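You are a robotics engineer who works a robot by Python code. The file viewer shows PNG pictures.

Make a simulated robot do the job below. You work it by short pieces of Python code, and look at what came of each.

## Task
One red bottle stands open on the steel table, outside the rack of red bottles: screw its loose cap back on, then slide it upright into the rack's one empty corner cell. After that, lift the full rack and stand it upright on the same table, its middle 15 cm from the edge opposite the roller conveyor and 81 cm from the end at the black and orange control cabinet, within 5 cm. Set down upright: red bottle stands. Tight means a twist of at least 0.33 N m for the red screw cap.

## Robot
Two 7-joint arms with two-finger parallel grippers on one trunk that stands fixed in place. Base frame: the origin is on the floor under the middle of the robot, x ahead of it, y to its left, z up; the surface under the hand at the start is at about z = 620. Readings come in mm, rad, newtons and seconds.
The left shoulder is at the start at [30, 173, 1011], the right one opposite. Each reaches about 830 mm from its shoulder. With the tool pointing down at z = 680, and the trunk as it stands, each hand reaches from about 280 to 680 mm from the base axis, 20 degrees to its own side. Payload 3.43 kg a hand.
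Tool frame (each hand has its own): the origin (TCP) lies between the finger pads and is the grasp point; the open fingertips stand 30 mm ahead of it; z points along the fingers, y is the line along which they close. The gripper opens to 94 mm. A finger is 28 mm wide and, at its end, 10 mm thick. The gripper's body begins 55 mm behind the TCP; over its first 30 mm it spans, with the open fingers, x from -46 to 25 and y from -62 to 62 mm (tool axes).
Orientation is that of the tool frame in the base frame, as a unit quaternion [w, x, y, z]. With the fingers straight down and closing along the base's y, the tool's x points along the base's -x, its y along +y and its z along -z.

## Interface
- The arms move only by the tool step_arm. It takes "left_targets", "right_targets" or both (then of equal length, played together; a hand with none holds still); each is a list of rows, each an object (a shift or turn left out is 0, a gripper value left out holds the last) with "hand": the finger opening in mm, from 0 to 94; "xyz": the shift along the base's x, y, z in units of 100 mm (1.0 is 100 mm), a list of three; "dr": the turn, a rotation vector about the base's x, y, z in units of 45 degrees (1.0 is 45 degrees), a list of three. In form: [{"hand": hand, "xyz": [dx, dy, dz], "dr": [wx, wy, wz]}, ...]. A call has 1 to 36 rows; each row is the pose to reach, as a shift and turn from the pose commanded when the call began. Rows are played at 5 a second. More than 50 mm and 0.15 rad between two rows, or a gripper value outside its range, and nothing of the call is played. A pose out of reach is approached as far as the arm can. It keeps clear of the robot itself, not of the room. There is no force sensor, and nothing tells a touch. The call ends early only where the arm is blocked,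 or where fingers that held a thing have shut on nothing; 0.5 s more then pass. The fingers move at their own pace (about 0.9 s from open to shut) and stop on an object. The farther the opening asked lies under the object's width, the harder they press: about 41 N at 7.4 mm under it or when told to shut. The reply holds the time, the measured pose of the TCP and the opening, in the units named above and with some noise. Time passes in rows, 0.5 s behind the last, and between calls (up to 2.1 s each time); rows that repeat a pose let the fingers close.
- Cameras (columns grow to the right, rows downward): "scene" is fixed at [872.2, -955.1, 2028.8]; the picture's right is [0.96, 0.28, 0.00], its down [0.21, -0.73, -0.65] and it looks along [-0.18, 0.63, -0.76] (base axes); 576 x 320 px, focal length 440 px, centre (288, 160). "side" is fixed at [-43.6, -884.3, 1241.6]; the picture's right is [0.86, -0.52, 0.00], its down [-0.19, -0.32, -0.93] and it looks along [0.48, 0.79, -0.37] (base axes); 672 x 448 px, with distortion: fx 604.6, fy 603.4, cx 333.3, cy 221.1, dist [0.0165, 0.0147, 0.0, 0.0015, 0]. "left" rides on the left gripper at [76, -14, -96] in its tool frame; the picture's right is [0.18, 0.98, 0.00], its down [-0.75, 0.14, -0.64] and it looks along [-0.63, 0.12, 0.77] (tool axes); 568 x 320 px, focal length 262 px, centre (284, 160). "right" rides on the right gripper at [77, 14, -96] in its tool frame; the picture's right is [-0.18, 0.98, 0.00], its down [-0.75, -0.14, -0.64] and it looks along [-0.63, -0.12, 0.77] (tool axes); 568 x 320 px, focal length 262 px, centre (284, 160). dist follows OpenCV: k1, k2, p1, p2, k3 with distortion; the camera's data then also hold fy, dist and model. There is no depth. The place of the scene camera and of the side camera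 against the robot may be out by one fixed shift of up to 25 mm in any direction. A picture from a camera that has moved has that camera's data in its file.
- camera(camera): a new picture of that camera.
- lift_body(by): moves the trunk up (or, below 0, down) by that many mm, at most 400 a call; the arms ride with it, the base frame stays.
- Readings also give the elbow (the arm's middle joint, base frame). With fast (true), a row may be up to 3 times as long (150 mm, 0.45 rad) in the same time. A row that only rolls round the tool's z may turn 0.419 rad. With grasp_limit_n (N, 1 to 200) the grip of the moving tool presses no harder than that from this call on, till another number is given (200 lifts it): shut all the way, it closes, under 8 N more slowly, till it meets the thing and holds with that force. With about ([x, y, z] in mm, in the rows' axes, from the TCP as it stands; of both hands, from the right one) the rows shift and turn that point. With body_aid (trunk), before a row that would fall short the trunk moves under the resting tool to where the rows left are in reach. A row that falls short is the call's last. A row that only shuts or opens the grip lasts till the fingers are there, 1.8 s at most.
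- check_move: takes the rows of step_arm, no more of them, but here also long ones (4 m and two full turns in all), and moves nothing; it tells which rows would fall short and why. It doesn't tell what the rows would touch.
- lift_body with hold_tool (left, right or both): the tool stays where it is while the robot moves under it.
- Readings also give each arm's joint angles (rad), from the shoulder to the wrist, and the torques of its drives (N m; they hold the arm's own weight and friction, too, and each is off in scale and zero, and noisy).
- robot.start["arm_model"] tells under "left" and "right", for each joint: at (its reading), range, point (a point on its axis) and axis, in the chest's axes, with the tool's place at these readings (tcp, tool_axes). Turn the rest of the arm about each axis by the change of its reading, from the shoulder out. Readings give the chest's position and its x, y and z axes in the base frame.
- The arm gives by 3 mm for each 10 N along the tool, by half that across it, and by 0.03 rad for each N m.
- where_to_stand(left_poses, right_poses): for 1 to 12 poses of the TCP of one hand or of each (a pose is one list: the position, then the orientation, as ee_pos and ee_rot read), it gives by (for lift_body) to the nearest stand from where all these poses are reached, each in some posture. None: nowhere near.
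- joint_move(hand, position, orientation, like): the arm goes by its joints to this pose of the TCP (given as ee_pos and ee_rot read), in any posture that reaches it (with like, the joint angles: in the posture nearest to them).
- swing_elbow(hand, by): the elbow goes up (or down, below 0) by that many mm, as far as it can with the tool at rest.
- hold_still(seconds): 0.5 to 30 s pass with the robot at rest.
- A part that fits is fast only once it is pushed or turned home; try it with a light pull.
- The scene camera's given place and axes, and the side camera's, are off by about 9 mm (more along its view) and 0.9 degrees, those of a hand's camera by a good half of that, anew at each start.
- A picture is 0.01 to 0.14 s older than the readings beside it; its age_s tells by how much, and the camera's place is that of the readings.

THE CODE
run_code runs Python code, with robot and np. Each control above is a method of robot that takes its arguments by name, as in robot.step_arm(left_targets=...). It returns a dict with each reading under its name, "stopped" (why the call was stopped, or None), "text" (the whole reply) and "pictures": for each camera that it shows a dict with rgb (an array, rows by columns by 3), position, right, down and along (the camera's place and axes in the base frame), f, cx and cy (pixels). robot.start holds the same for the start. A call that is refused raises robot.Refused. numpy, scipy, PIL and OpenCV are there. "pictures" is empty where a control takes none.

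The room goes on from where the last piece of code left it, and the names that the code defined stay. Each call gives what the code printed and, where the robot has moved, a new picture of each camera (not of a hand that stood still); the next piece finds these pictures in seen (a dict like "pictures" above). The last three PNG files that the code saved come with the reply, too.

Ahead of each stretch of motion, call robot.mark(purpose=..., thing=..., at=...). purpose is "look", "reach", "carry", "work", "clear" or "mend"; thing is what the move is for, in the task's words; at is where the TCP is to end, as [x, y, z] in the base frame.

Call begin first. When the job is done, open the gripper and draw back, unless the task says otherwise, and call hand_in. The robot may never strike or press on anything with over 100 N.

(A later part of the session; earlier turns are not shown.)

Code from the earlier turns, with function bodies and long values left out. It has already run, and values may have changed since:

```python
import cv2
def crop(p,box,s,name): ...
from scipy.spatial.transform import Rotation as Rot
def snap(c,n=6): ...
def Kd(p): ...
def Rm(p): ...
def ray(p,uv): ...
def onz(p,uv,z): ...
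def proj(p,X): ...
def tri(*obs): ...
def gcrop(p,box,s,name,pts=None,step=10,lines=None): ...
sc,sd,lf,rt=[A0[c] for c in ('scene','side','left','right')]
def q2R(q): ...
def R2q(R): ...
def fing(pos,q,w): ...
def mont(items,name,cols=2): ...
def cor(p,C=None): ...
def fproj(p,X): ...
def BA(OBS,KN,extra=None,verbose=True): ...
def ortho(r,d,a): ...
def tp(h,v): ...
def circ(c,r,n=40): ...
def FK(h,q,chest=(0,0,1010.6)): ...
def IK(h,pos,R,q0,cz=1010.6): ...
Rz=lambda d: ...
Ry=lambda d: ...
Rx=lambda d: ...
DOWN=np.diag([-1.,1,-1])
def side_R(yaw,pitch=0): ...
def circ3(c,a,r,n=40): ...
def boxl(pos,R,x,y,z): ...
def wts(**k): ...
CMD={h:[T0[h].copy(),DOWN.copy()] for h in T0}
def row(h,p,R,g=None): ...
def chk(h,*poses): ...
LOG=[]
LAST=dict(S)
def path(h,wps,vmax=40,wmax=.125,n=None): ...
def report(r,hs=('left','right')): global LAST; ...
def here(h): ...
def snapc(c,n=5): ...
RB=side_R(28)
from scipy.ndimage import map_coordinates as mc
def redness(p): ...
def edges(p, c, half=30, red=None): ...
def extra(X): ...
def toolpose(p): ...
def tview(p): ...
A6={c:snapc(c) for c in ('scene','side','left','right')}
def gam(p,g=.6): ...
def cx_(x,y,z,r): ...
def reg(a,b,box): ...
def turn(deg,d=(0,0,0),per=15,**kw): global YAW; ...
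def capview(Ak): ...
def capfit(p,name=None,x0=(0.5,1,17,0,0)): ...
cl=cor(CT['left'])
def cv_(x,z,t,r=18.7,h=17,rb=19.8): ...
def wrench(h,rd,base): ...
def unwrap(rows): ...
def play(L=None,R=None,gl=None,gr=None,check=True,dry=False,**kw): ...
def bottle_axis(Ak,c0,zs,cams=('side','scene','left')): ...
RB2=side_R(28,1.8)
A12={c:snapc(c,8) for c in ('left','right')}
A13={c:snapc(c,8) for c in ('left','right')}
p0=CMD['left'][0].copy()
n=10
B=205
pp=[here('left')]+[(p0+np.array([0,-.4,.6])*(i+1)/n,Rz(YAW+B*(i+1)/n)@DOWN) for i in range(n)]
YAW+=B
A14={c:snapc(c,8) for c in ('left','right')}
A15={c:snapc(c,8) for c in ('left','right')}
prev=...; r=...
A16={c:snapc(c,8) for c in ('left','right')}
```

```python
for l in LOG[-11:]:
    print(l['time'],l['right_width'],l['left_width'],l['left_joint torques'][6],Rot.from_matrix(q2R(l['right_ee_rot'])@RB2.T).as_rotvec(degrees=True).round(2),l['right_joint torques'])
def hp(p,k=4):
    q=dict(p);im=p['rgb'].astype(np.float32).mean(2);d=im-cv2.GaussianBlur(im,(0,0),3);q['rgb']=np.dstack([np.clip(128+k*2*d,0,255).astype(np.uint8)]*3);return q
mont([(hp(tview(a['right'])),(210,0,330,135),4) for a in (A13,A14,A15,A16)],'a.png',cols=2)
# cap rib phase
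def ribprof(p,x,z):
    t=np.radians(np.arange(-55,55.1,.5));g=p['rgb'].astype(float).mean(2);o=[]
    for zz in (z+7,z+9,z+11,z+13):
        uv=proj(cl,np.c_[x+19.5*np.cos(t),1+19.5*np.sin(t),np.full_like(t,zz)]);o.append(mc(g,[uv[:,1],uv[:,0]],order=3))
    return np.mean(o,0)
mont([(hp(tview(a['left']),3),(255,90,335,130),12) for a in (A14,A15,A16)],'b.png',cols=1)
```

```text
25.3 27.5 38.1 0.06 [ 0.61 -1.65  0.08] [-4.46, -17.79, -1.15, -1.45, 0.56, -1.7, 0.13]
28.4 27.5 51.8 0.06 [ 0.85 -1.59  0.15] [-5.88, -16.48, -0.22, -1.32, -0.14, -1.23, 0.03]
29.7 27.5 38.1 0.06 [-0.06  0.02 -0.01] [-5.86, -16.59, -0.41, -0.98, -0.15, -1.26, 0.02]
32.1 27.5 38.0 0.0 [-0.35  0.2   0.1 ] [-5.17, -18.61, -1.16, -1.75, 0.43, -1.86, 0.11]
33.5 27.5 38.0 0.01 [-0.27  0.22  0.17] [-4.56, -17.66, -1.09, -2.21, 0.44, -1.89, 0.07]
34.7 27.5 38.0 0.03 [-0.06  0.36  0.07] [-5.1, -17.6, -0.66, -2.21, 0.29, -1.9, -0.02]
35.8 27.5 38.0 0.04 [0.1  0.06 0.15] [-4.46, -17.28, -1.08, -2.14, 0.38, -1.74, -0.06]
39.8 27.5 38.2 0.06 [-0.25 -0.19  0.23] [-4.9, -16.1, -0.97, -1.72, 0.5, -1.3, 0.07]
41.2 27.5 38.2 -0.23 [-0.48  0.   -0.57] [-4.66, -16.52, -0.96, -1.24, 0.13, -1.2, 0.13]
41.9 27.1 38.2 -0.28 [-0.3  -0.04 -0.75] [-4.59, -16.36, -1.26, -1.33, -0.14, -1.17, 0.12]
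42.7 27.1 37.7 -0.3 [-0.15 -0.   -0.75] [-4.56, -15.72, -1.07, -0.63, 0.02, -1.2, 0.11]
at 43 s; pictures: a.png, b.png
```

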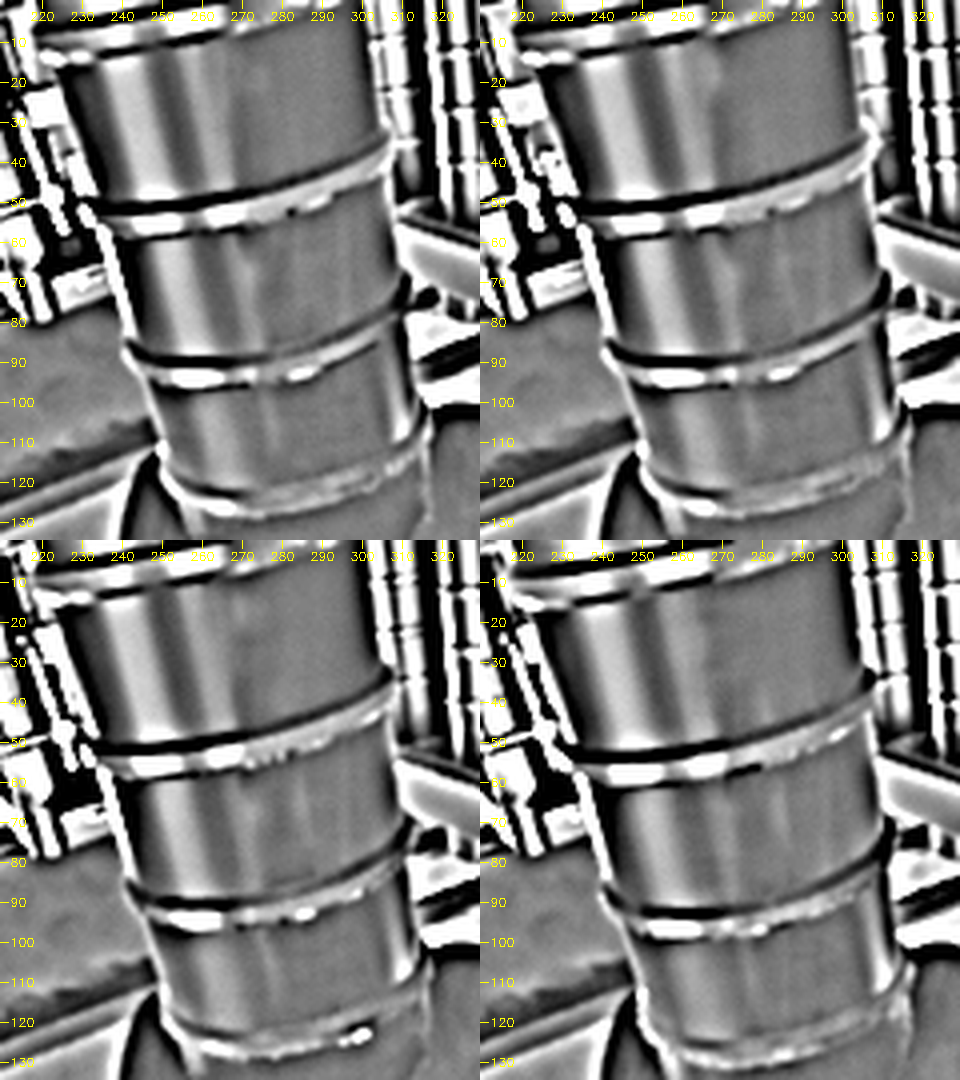

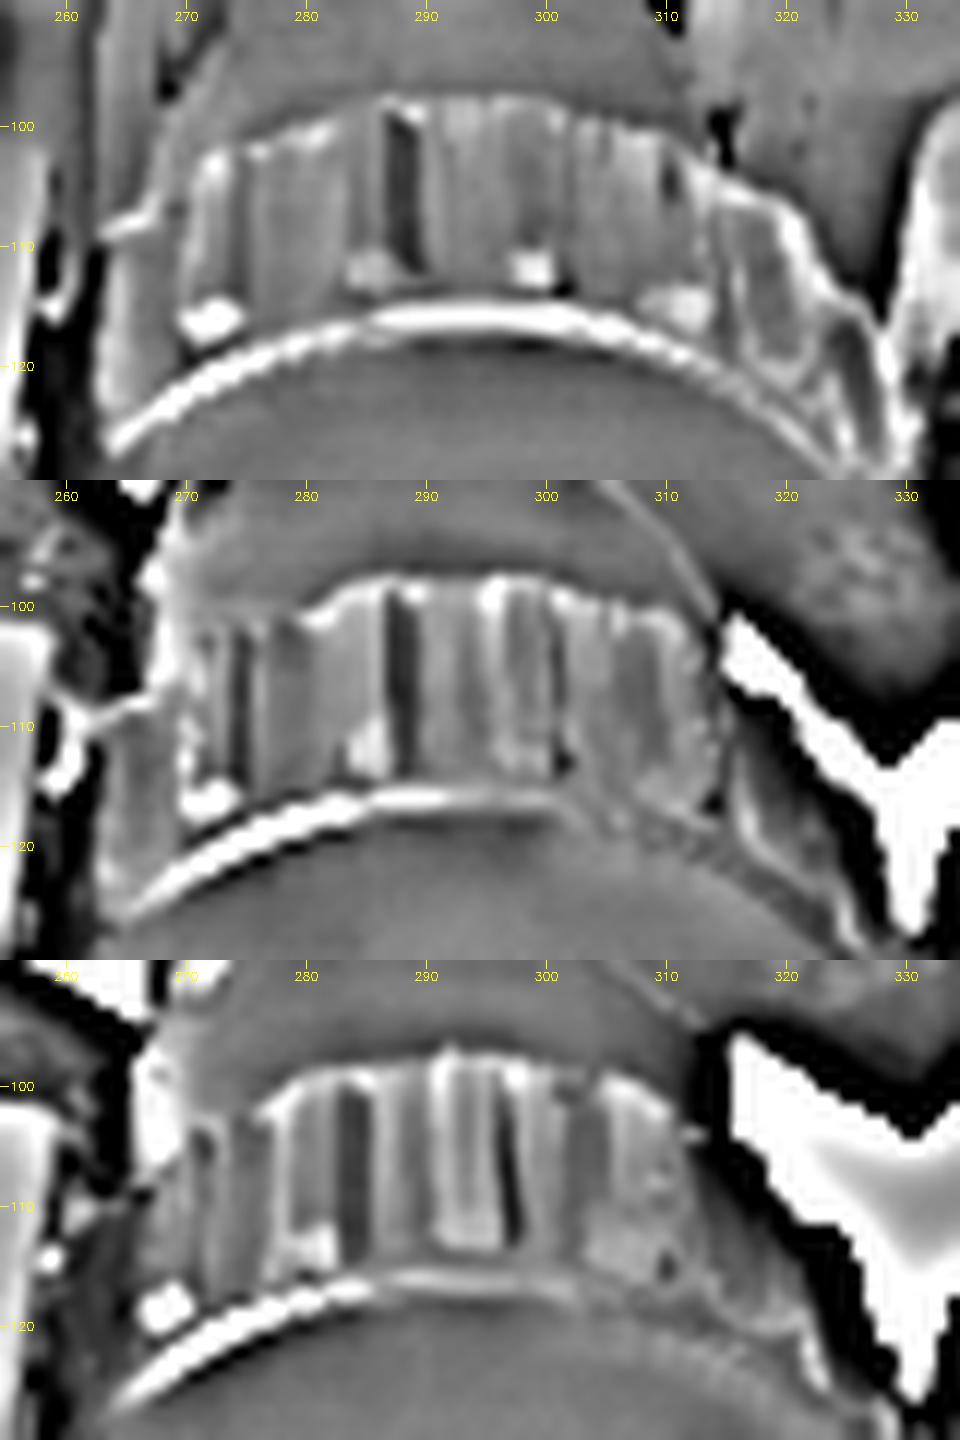

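```python
def latF(rd):
    J=wrench('left',rd,None);t=np.array(rd['left_joint torques'])
    return np.linalg.solve(J[:2,4:6].T*230/205,t[4:6]-[0,.03])
print('force by left on cap',latF(LAST))
f=latF(LAST);d=np.r_[-f*.25,0]
p0=CMD['left'][0].copy();n=4
pp=[here('left')]+[(p0+d*(i+1)/n,Rz(YAW-12*(i+1)/n)@DOWN) for i in range(n)]
robot.mark(purpose='work',thing='red screw cap',at=(p0+d).tolist())
r=play(L=pp,R=[here('right')],gl=0,gr=0,grasp_limit_n=200);YAW-=12
print(latF(r))
A17={c:snapc(c,8) for c in ('left','right')}
mont([(hp(tview(a['right'])),(210,0,330,135),4) for a in (A16,A17)],'a.png',cols=2)
mont([(hp(tview(a['left']),3),(255,90,335,130),12) for a in (A16,A17)],'b.png',cols=1)
```

```text
force by left on cap [1.362 5.565]
t 44.0 stopped None chest [-0.2, -0.7, 1010.9]
left [545.  -66.  872.6] err [0.3 1.2 0.7] [ 0.05 -0.15  0.33] w 37.6 
  q [-0.36, 1.112, 0.188, 1.049, -0.522, 1.201, -0.251] tau [-9.54, -19.48, 3.28, -3.37, 0.01, 0.52, -0.06] elb [313.2, 106.3, 1153.1]
right [535.8 -72.6 804.5] err [-0.5 -0.3  2.5] [ 0.08 -0.2  -0.26] w 25.9 
  q [-0.077, 1.161, -0.286, 2.054, -0.517, -1.562, -0.11] tau [-5.41, -15.76, -0.07, -1.31, -0.11, -0.99, -0.1] elb [339.7, -194.8, 1105.8]
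[-1.658  1.338]
at 44 s; pictures: scene, right, left, side, a.png, b.png
```

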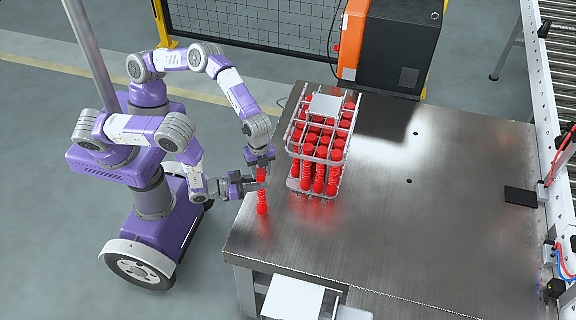

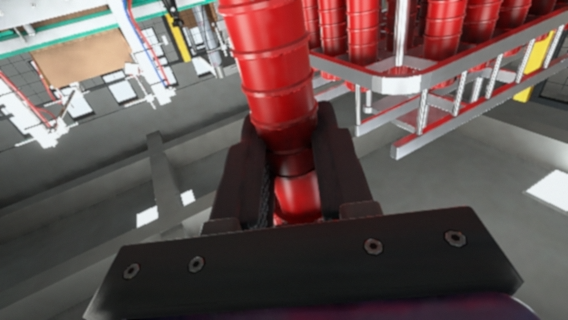

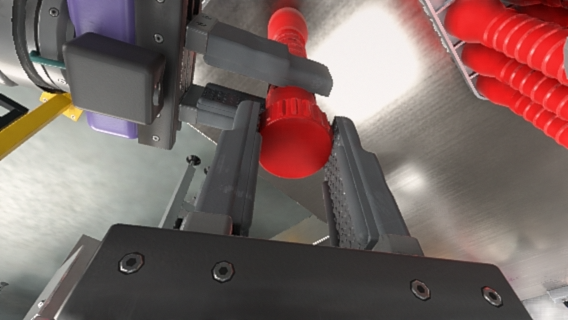

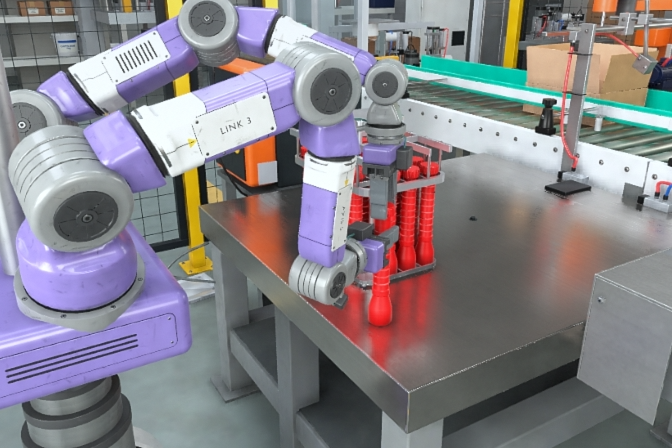

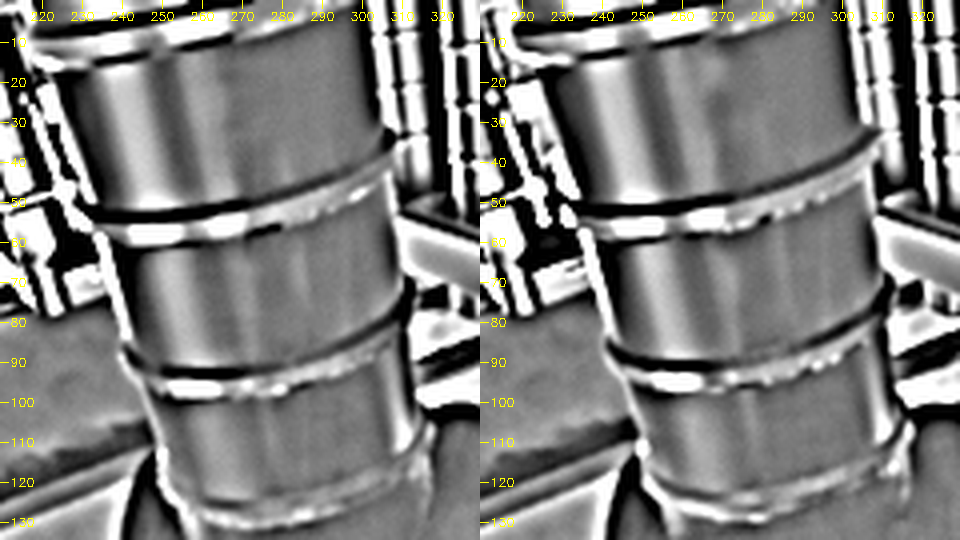

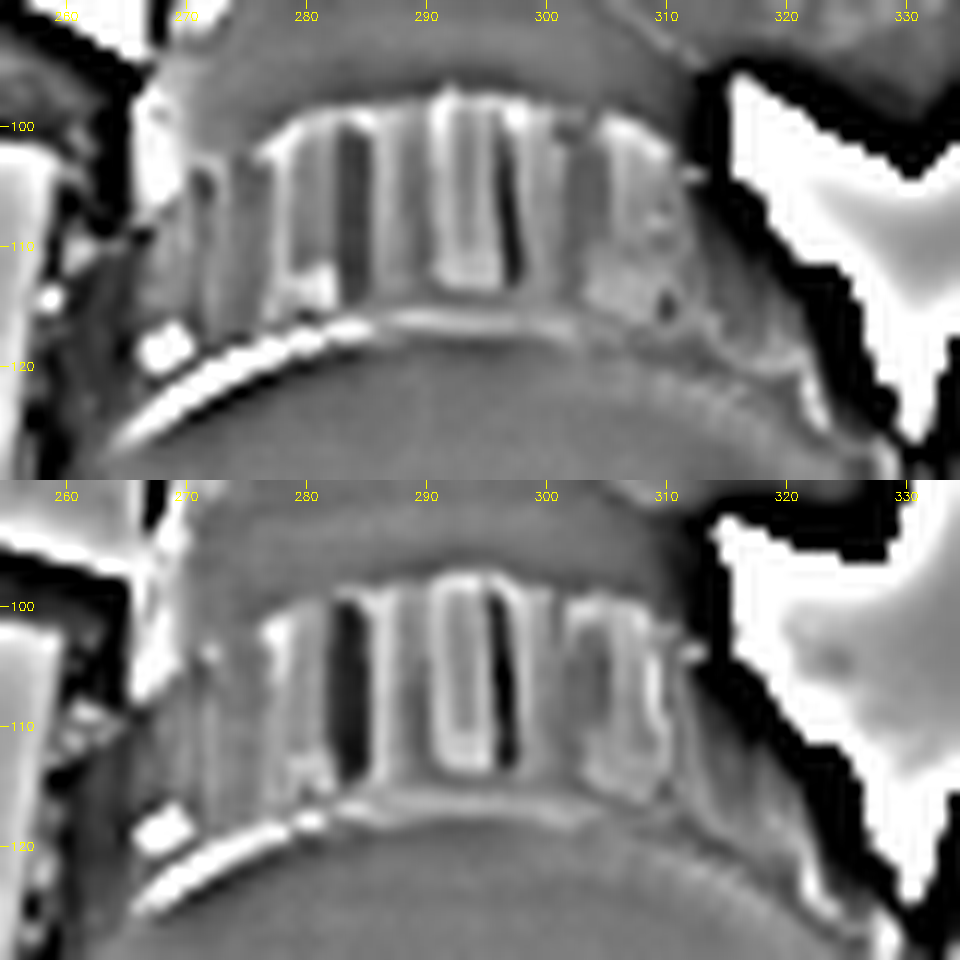

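```python
for step in (7,6,6,6,6):
    r=turn(-step,(0,0,0),per=4)
    tq=-(r['left_joint torques'][6]-.06);print('   twist',round(tq,2),'rw',r['right_width'],Rot.from_matrix(q2R(r['right_ee_rot'])@RB2.T).as_rotvec(degrees=True).round(2),latF(r))
    if tq>.48: break
A18={c:snapc(c,8) for c in ('left','right')}
mont([(hp(tview(a['left']),3),(255,90,335,130),12) for a in (A17,A18)],'b.png',cols=1)
capview(A18)
```

```text
t 44.7 stopped None chest [-0.2, -0.8, 1010.9]
left [545.5 -65.8 872.9] err [0.8 1.4 1. ] [-0.26  0.02  1.17] w 37.6 
  q [-0.347, 1.115, 0.209, 1.044, -0.536, 1.21, -0.356] tau [-9.77, -20.79, 3.81, -3.37, -0.06, 0.22, -0.3] elb [314.9, 105.3, 1150.1]
 yaw -62.0 R [535.8, -72.6, 804.8] [-5.96, -14.44, -0.28, -1.02, -0.75, -0.66, -0.05]
   twist 0.36 rw 25.5 [ 0.04 -0.12 -1.11] [-0.45   0.747]
t 45.5 stopped None chest [-0.2, -0.8, 1010.9]
left [544.7 -66.  872.9] err [0.  1.2 1. ] [ 0.16 -0.38  1.26] w 37.6 
  q [-0.342, 1.114, 0.225, 1.052, -0.557, 1.21, -0.447] tau [-10.36, -20.27, 4.51, -3.52, 0.05, 0.5, -0.39] elb [309.9, 109.2, 1154.4]
 yaw -68.0 R [535.4, -72.5, 804.8] [-5.5, -14.68, -0.27, -1.81, -0.65, -0.62, -0.13]
   twist 0.45 rw 25.5 [ 0.26 -0.32 -1.09] [-1.692  1.169]
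t 46.2 stopped None chest [-0.1, -0.7, 1010.9]
left [544.5 -65.8 872.8] err [-0.2  1.4  0.9] [ 0.05 -0.32  1.41] w 37.4 
  q [-0.333, 1.114, 0.243, 1.056, -0.572, 1.21, -0.539] tau [-10.54, -19.99, 4.19, -2.92, -0.18, 0.64, -0.53] elb [313.5, 111.7, 1155.6]
 yaw -74.0 R [535.5, -72.4, 804.6] [-5.33, -15.07, -0.92, -1.42, -0.73, -0.6, -0.03]
   twist 0.59 rw 26.0 [ 0.06 -0.21 -1.6 ] [-1.428  2.386]
at 46 s; pictures: scene, left, side, b.png, a.png
```

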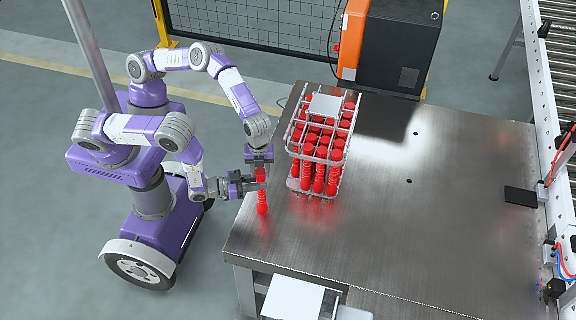

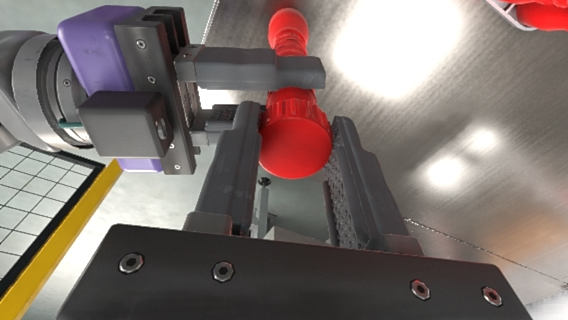

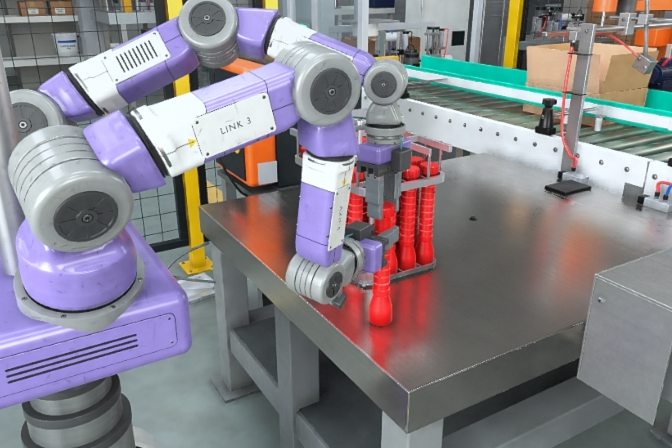

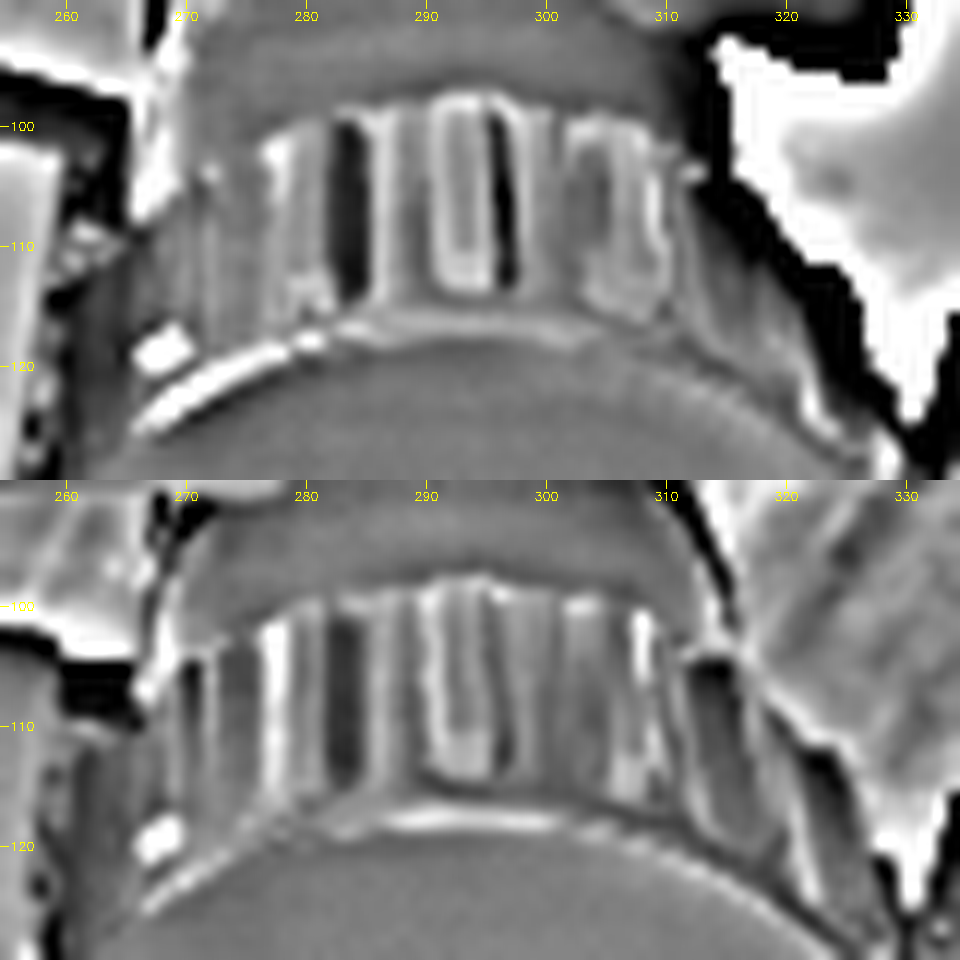

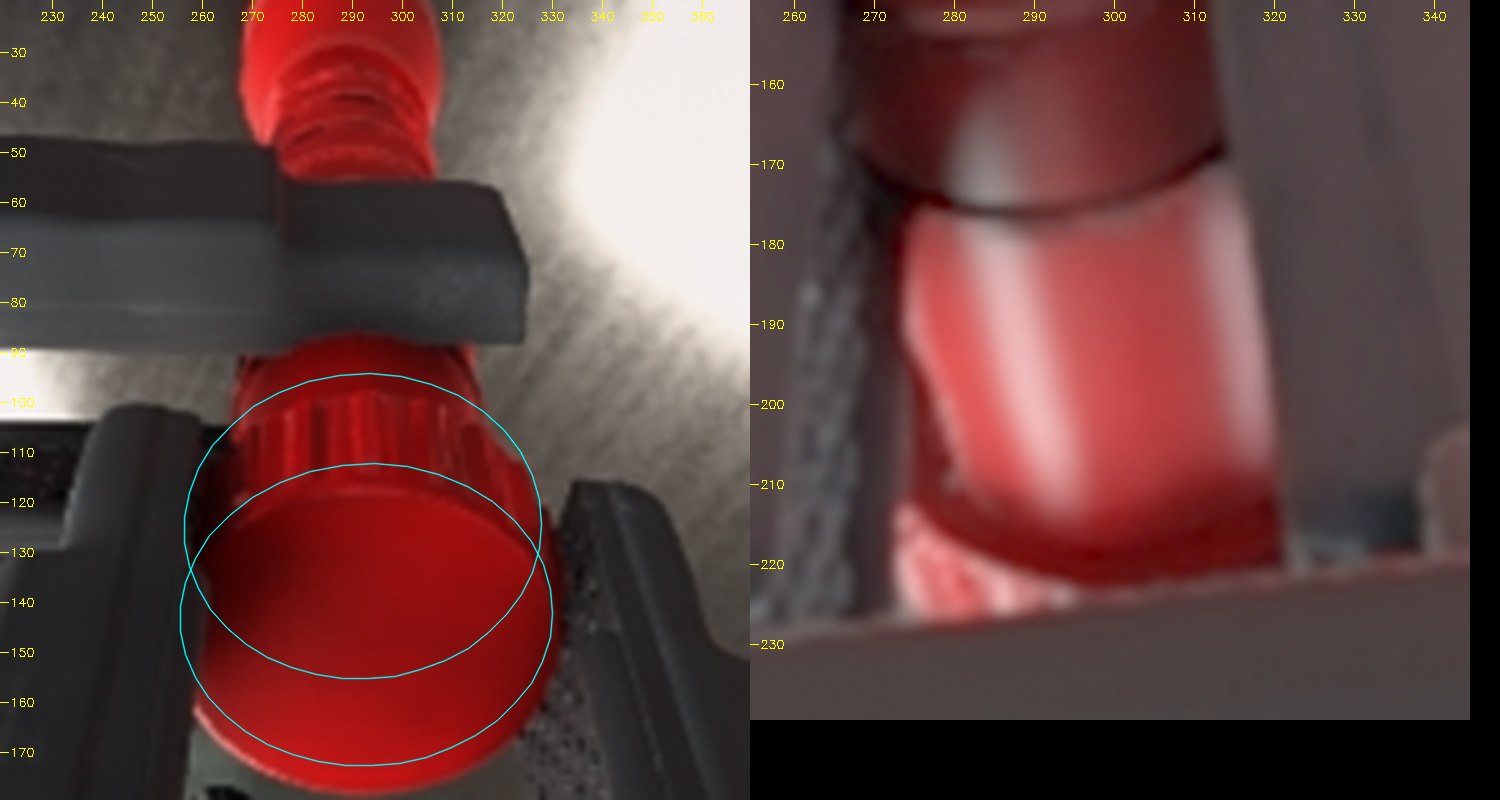

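```python
p0=CMD['right'][0].copy();PARK=np.array([425,-290,900.]);RP=side_R(5,30)
robot.mark(purpose='clear',thing='red bottle',at=PARK.tolist())
pp=[here('right')]+path('right',[(p0-35*RB[:,2],RB2),(p0-72*RB[:,2],side_R(26,4)),([440,-190,840],side_R(16,16)),(PARK,RP)],vmax=34)
print(np.array([RB.T@(p-p0) for p,_ in pp]).round(0))
r=play(R=pp,gr=62);report(r,['left'])
A19={c:snapc(c,6) for c in ('left','side','scene')}
print(bottle_axis(A19,(545,-66),[(640,32),(700,24),(790,24)]))
```

```text
[[   0.    0.    0.]
 [   0.    0.  -11.]
 [   0.    0.  -32.]
 [   0.    1.  -65.]
 [  -4.   -9.  -90.]
 [ -17.  -29. -113.]
 [ -33.  -52. -134.]
 [ -48.  -73. -153.]
 [ -63.  -95. -170.]
 [ -80. -117. -186.]
 [ -92. -132. -196.]
 [ -98. -140. -200.]]
t 48.9 stopped None chest [0.1, -0.6, 1011.2]
right [ 430.7 -237.7  866.2] err [  5.7  52.3 -33.8] [ 1.25 -7.3   6.03] w 61.8 
  q [-0.073, 0.599, -0.62, 2.562, -0.614, -1.253, -0.03] tau [-4.2, -10.71, -0.96, -0.54, 0.07, -1.14, -0.02] elb [235.4, -263.5, 1243.2]
t 48.9 stopped None chest [0.1, -0.6, 1011.2]
left [544.4 -67.9 872.1] err [-0.3 -0.7  0.2] [ 0.16  0.02 -0.22] w 37.6 
  q [-0.333, 1.115, 0.246, 1.054, -0.578, 1.218, -0.565] tau [-8.45, -20.52, 3.19, -3.38, 0.01, 0.09, 0.03] elb [311.8, 110.5, 1150.9]
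side 640 43.4 2.9 [-0.81  0.58  0.  ]
scene 640 43.4 2.4 [-0.94 -0.35  0.  ]
left 640 43.7 -1.2 [0.86 0.51 0.  ]
side 700 30.5 2.1 [-0.81  0.58  0.  ]
scene 700 29.6 1.1 [-0.94 -0.35  0.  ]
left 700 30.0 -0.1 [0.86 0.51 0.  ]
side 790 25.4 -9.4 [-0.81  0.58  0.  ]
scene 790 30.6 1.7 [-0.94 -0.35  0.  ]
left 790 26.8 1.1 [0.86 0.51 0.  ]
{640: array([542.341, -64.579]), 700: array([543.541, -64.308]), 790: array([549.283, -75.404])}
at 49 s; pictures: scene, right, side
```

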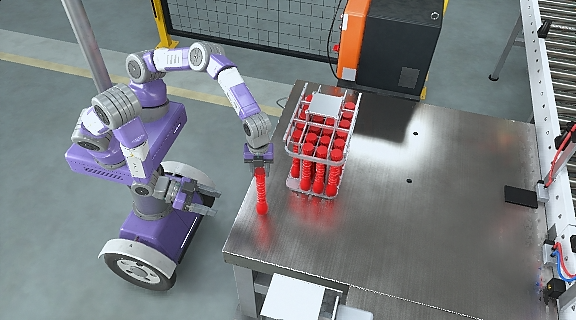

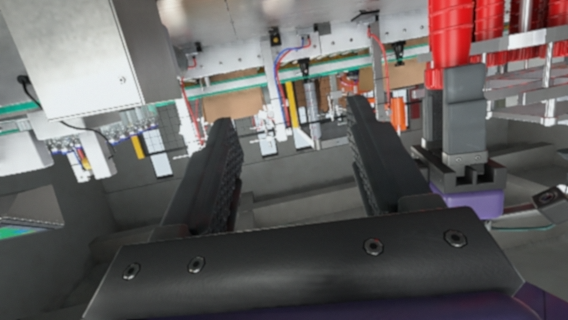

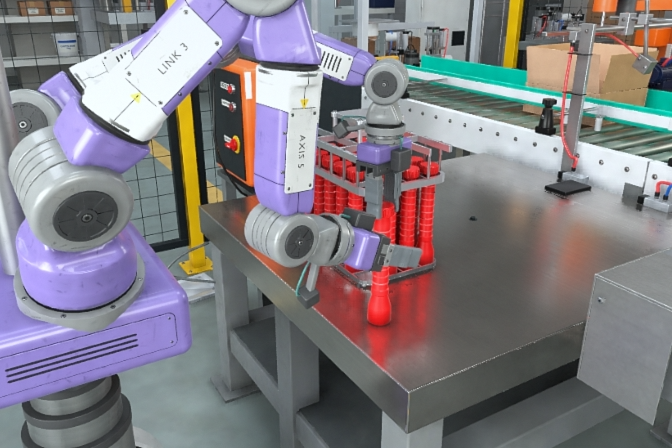

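```python
print(r['text'][:600])
CMD['right']=[np.array(r['right_ee_pos']),q2R(r['right_ee_rot'])]
robot.mark(purpose='carry',thing='red bottle',at=[621,90,1172])
cz0=r['chest position'][2]
r=robot.lift_body(by=220)
for h in CMD: CMD[h][0]=CMD[h][0]+[0,0,220]
report(r)
A20={c:snapc(c,8) for c in ('left','side','scene','right')}
print(toolpose(A20['left'])[0])
```

```text
time: 48.9
left_ee_pos: [544.4, -67.9, 872.1]
left_ee_rot: [-0.001, 0.603, 0.797, 0.001]
left_width: 37.6
left_joint angles: [-0.333, 1.115, 0.246, 1.054, -0.578, 1.218, -0.565]
left_joint torques: [-8.45, -20.52, 3.19, -3.38, 0.01, 0.09, 0.03]
left_elbow: [311.8, 110.5, 1150.9]
right_ee_pos: [430.7, -237.7, 866.2]
right_ee_rot: [0.552, -0.079, 0.828, 0.055]
right_width: 61.8
right_joint angles: [-0.073, 0.599, -0.62, 2.562, -0.614, -1.253, -0.03]
right_joint torques: [-4.2, -10.71, -0.96, -0.54, 0.07, -1.14, -0.02]
right_elbow: [235.4, -263.5, 1243.2]
right hand out of reach, approached as fa
t 52.1 stopped None chest [0.3, -0.0, 1231.2]
left [ 544.3  -66.2 1091.7] err [-0.4  1.  -0.2] [ 0.25 -0.05 -0.22] w 37.6 
  q [-0.321, 1.122, 0.274, 1.047, -0.602, 1.229, -0.557] tau [-8.56, -20.64, 3.61, -3.24, 0.0, 0.02, 0.08] elb [314.9, 112.7, 1369.4]
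right [ 430.4 -237.6 1086.5] err [-0.3  0.1  0.3] [-0.01 -0.26 -0.16] w 61.8 
  q [-0.082, 0.602, -0.63, 2.564, -0.614, -1.258, -0.026] tau [-4.49, -11.24, -1.38, -0.84, -0.07, -0.98, 0.02] elb [237.1, -262.4, 1462.1]
[ 543.856  -67.422 1091.652]
at 52 s; pictures: scene, right, left, side
```

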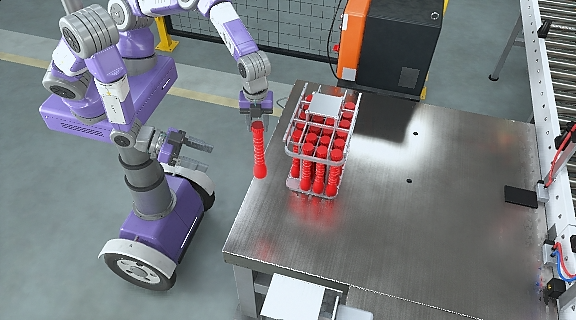

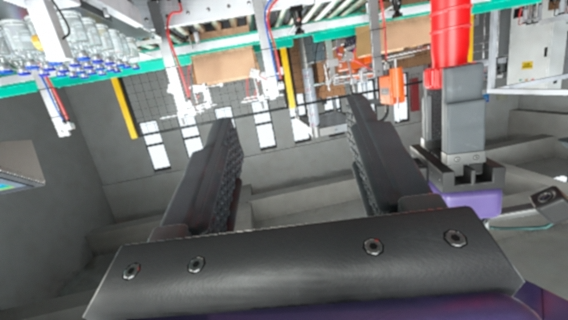

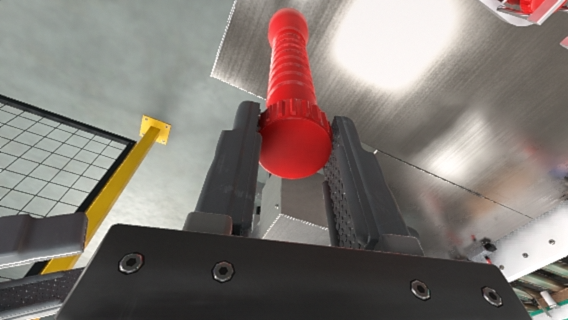

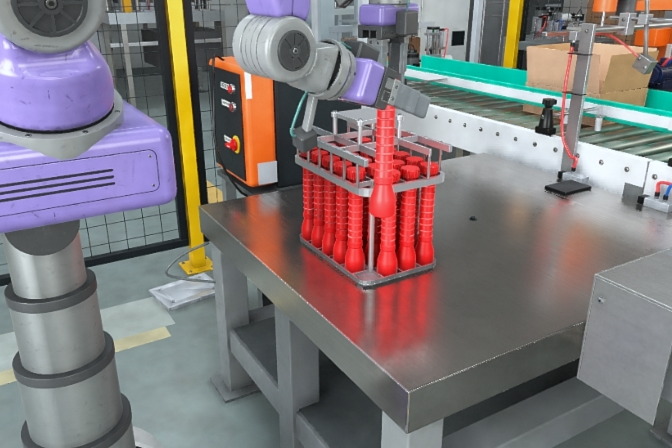

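```python
tp_,tR=toolpose(A20['left'])
for z in (862,900,950,1000,1030): print(z,edges(cor(A20['scene']),[tp_[0],tp_[1],z],30),edges(cor(A20['right']),[tp_[0],tp_[1],z],26) if z>1000 else '')
gcrop(tview(A20['left']),(255,0,325,60),14,'a.png',lines=[circ([0,0,229],21.8),circ([0,0,240],20.5)])
def rackl(dx=0,dy=0):
    L=[]
    for z in (836,):
        L.append(np.array([[595.7,90,z],[595.7,114.9,z],[645.8,114.9,z],[645.8,64.4,z],[621,64.4,z]]))
    L+=boxl(np.zeros(3),np.eye(3),(587.7,595.7),(57.5,381),(903,903))[:1]+boxl(np.zeros(3),np.eye(3),(645,649),(57,382),(903,903))[:1]
    L.append(circ([621,142.4,858],19))
    return [l+[dx,dy,0] for l in L]
gcrop(cor(A6['left']),(0,0,200,230),5,'b.png',lines=[l for l in rackl()])
gcrop(cor(A12['left']),(400,0,568,290),4,'c.png',lines=rackl()[:1])
print('neighbour cap',onz(cor(sc),(296.5,132.7),858),onz(cor(sd),(355.3,168.3),858),onz(cor(rt),(527,55.5),858))
```

```text
862 (np.float64(44.4), np.float64(-0.5), array([-0.93, -0.36,  0.  ])) 
900 (np.float64(33.3), np.float64(-1.1), array([-0.93, -0.36,  0.  ])) 
950 (np.float64(31.0), np.float64(-0.8), array([-0.93, -0.36,  0.  ])) 
1000 (np.float64(31.1), np.float64(-1.3), array([-0.93, -0.36,  0.  ])) 
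1030 (np.float64(30.8), np.float64(-0.9), array([-0.93, -0.36,  0.  ])) (np.float64(31.8), np.float64(-0.8), array([-0.62,  0.79,  0.  ]))
neighbour cap [617.351 144.362 858.   ] [622.971 145.076 858.   ] [623.492 142.743 858.   ]
at 52 s; pictures: a.png, b.png, c.png
```

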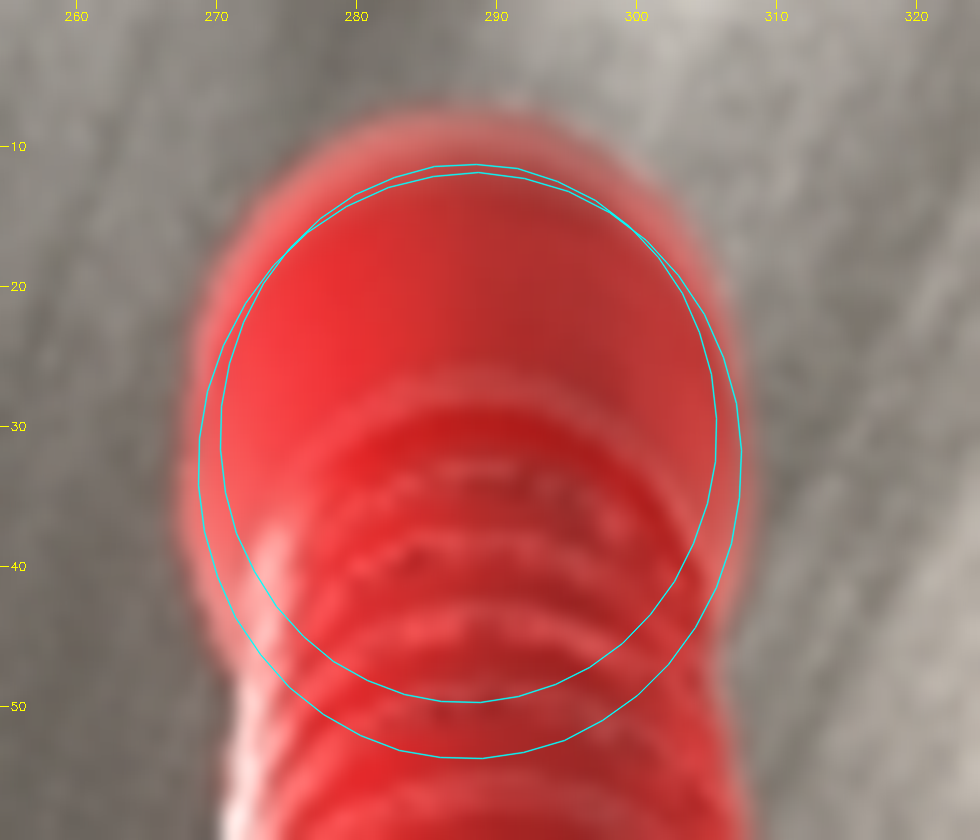

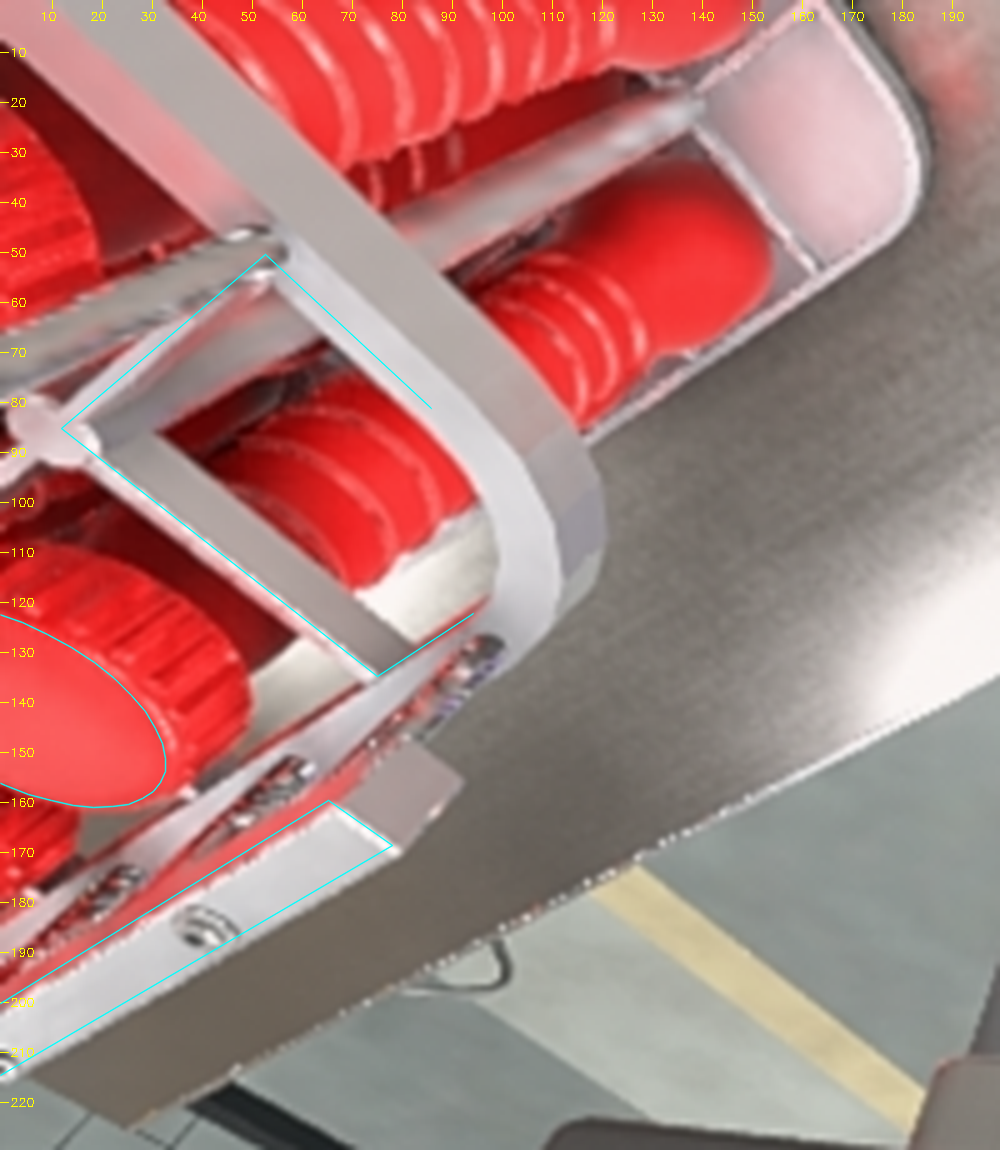

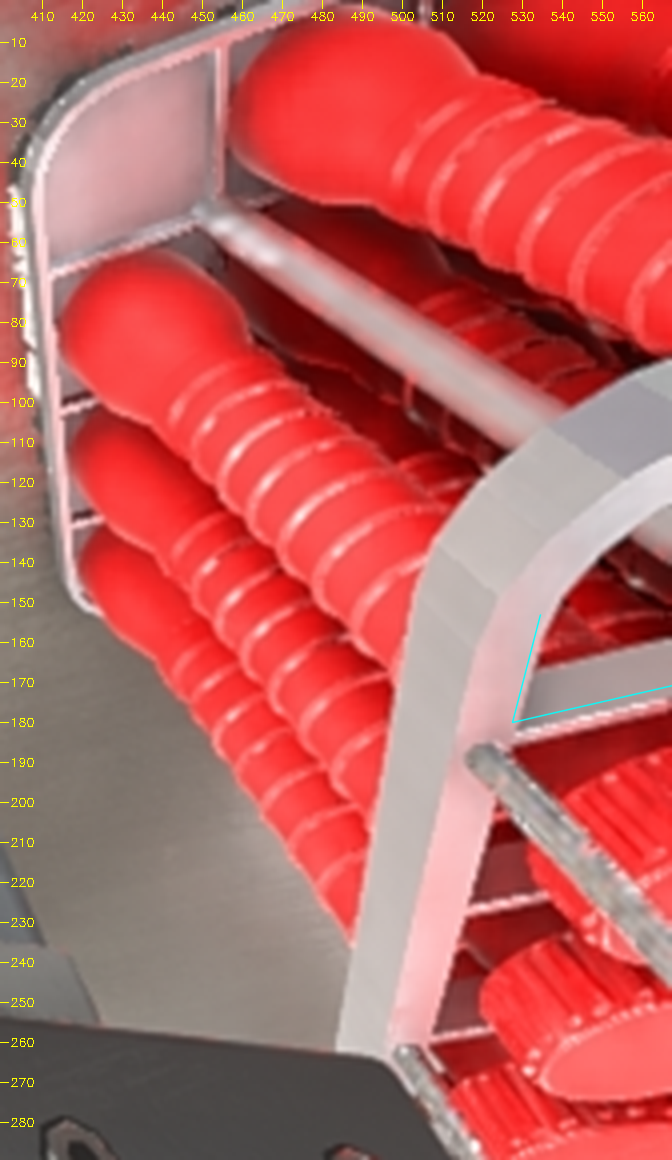

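```python
_play=play
def play(*a,**k):
    r=_play(*a,**k)
    if isinstance(r,dict) and 'out of reach' in r['text']: print(r['text'][560:]);raise RuntimeError('short')
    return r
RI=Ry(-1.1)@DOWN
robot.mark(purpose='carry',thing='red bottle',at=[620,90,1168])
pp=path('left',[([558,-35,1148],Rz(-52)@DOWN),([590,35,1173],Rz(-20)@RI),([620.2,90,1168],RI)],vmax=28)
r=play(L=pp)
A21={c:snapc(c,8) for c in ('left','side','scene')}
def insview(Ak):
    tp_,tR=toolpose(Ak['left']);b=tp_+tR@[3.2,-.2,229];print('tool',tp_,'bulb',b)
    b2=np.array(LAST['left_ee_pos'])+q2R(LAST['left_ee_rot'])@[3.2,-.2,229];print('bulb by reading',b2)
    for c in('scene','side'): print(c,edges(cor(Ak[c]),b+[0,0,70],24),edges(cor(Ak[c]),b,30))
    L=rackl()+[circ([b[0],b[1],z],22) for z in (b[2],836)]
    gcrop(cor(Ak['left']),(230,0,360,80),10,'a.png',lines=L)
    mont([(cor(Ak['scene']),(270,90,330,170),10,dict(lines=L)),(cor(Ak['side']),(340,115,410,195),10,dict(lines=L))],'b.png')
insview(A21)
```

```text
t 55.2 stopped None chest [0.5, -0.0, 1231.3]
left [ 620.    90.3 1168.2] err [-0.2  0.3  0.2] [-0.11 -0.05 -0.  ] w 37.6 
  q [-0.199, 1.068, 0.04, 0.686, -0.382, 1.457, 0.274] tau [-8.28, -20.63, 1.25, -3.67, -0.05, -0.03, 0.04] elb [323.8, 159.2, 1367.2]
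tool [ 619.779   90.436 1168.411] bulb [621.824  89.224 939.405]
bulb by reading [621.38   89.642 939.183]
scene (np.float64(28.8), np.float64(0.8), array([-0.97, -0.24,  0.  ])) (np.float64(44.9), np.float64(-2.4), array([-0.97, -0.24,  0.  ]))
side (np.float64(22.4), np.float64(-11.2), array([-0.83,  0.56,  0.  ])) (np.float64(43.3), np.float64(-1.5), array([-0.83,  0.56,  0.  ]))
at 55 s; pictures: scene, left, side, a.png, b.png
```

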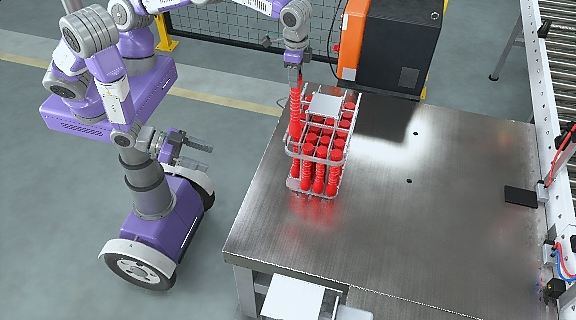

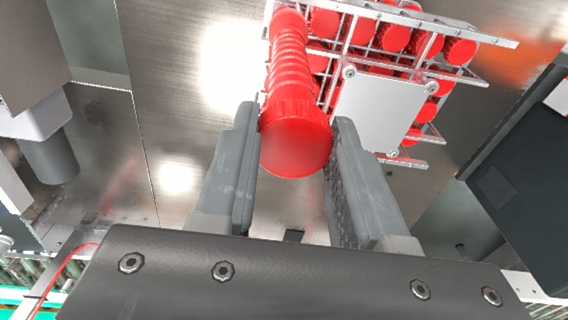

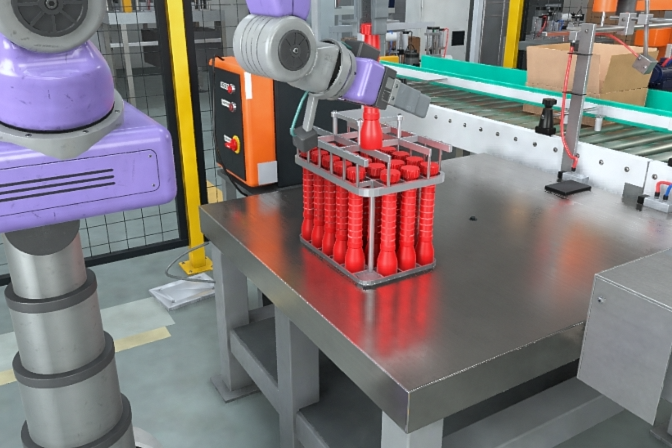

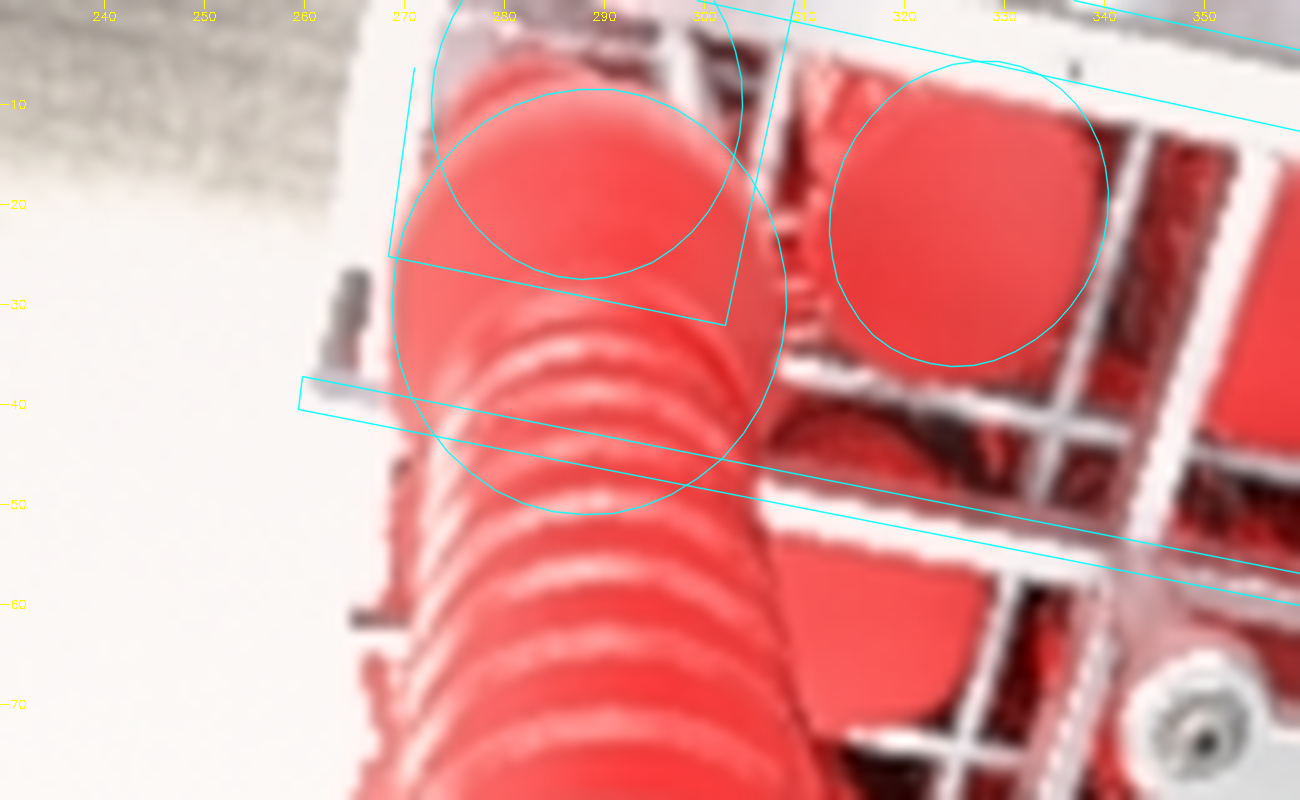

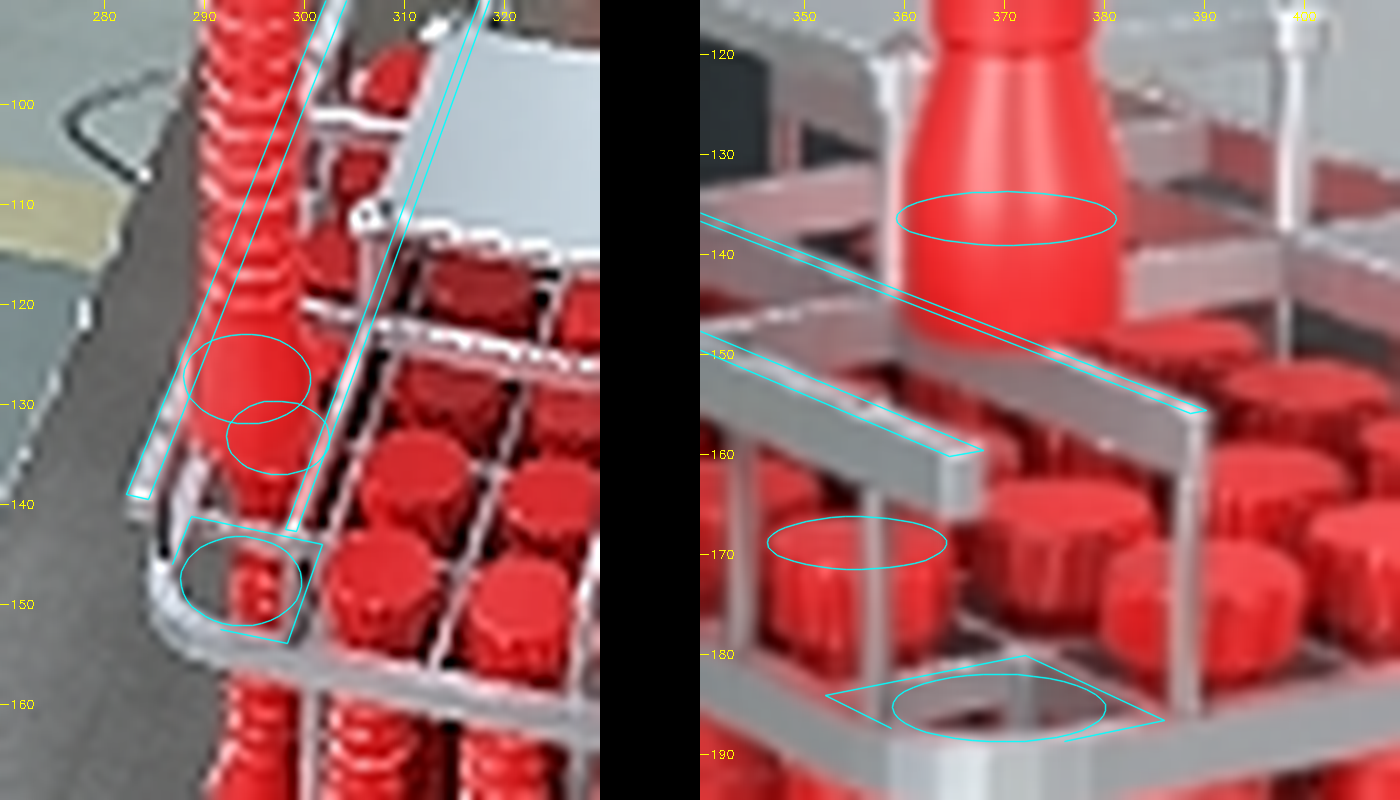

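```python
xy=CMD['left'][0][:2]+[-1.8,.6]
robot.mark(purpose='carry',thing='red bottle',at=[*xy,872])
r=play(L=path('left',[([*xy,1158],RI),([*xy,1050],RI)],vmax=16))
A22={c:snapc(c,6) for c in ('left','side','scene')}
insview(A22)
```

```text
t 57.5 stopped None chest [0.5, -0.0, 1231.3]
left [ 618.6   91.  1052.3] err [0.2 0.4 2.3] [-0.11 -0.16 -0.  ] w 37.6 
  q [-0.14, 1.152, 0.014, 0.888, -0.394, 1.161, 0.312] tau [-8.93, -21.02, 1.7, -3.5, -0.06, 0.0, 0.08] elb [335.2, 165.1, 1339.1]
tool [ 618.404   90.749 1051.502] bulb [620.056  90.027 822.489]
bulb by reading [620.438  90.342 823.286]
scene (np.float64(31.9), np.float64(-2.8), array([-0.97, -0.24,  0.  ])) (np.float64(34.3), np.float64(0.6), array([-0.97, -0.24,  0.  ]))
side (np.float64(19.0), np.float64(-7.6), array([-0.83,  0.56,  0.  ])) (np.float64(15.4), np.float64(-6.6), array([-0.83,  0.56,  0.  ]))
at 58 s; pictures: scene, left, side, a.png, b.png
```

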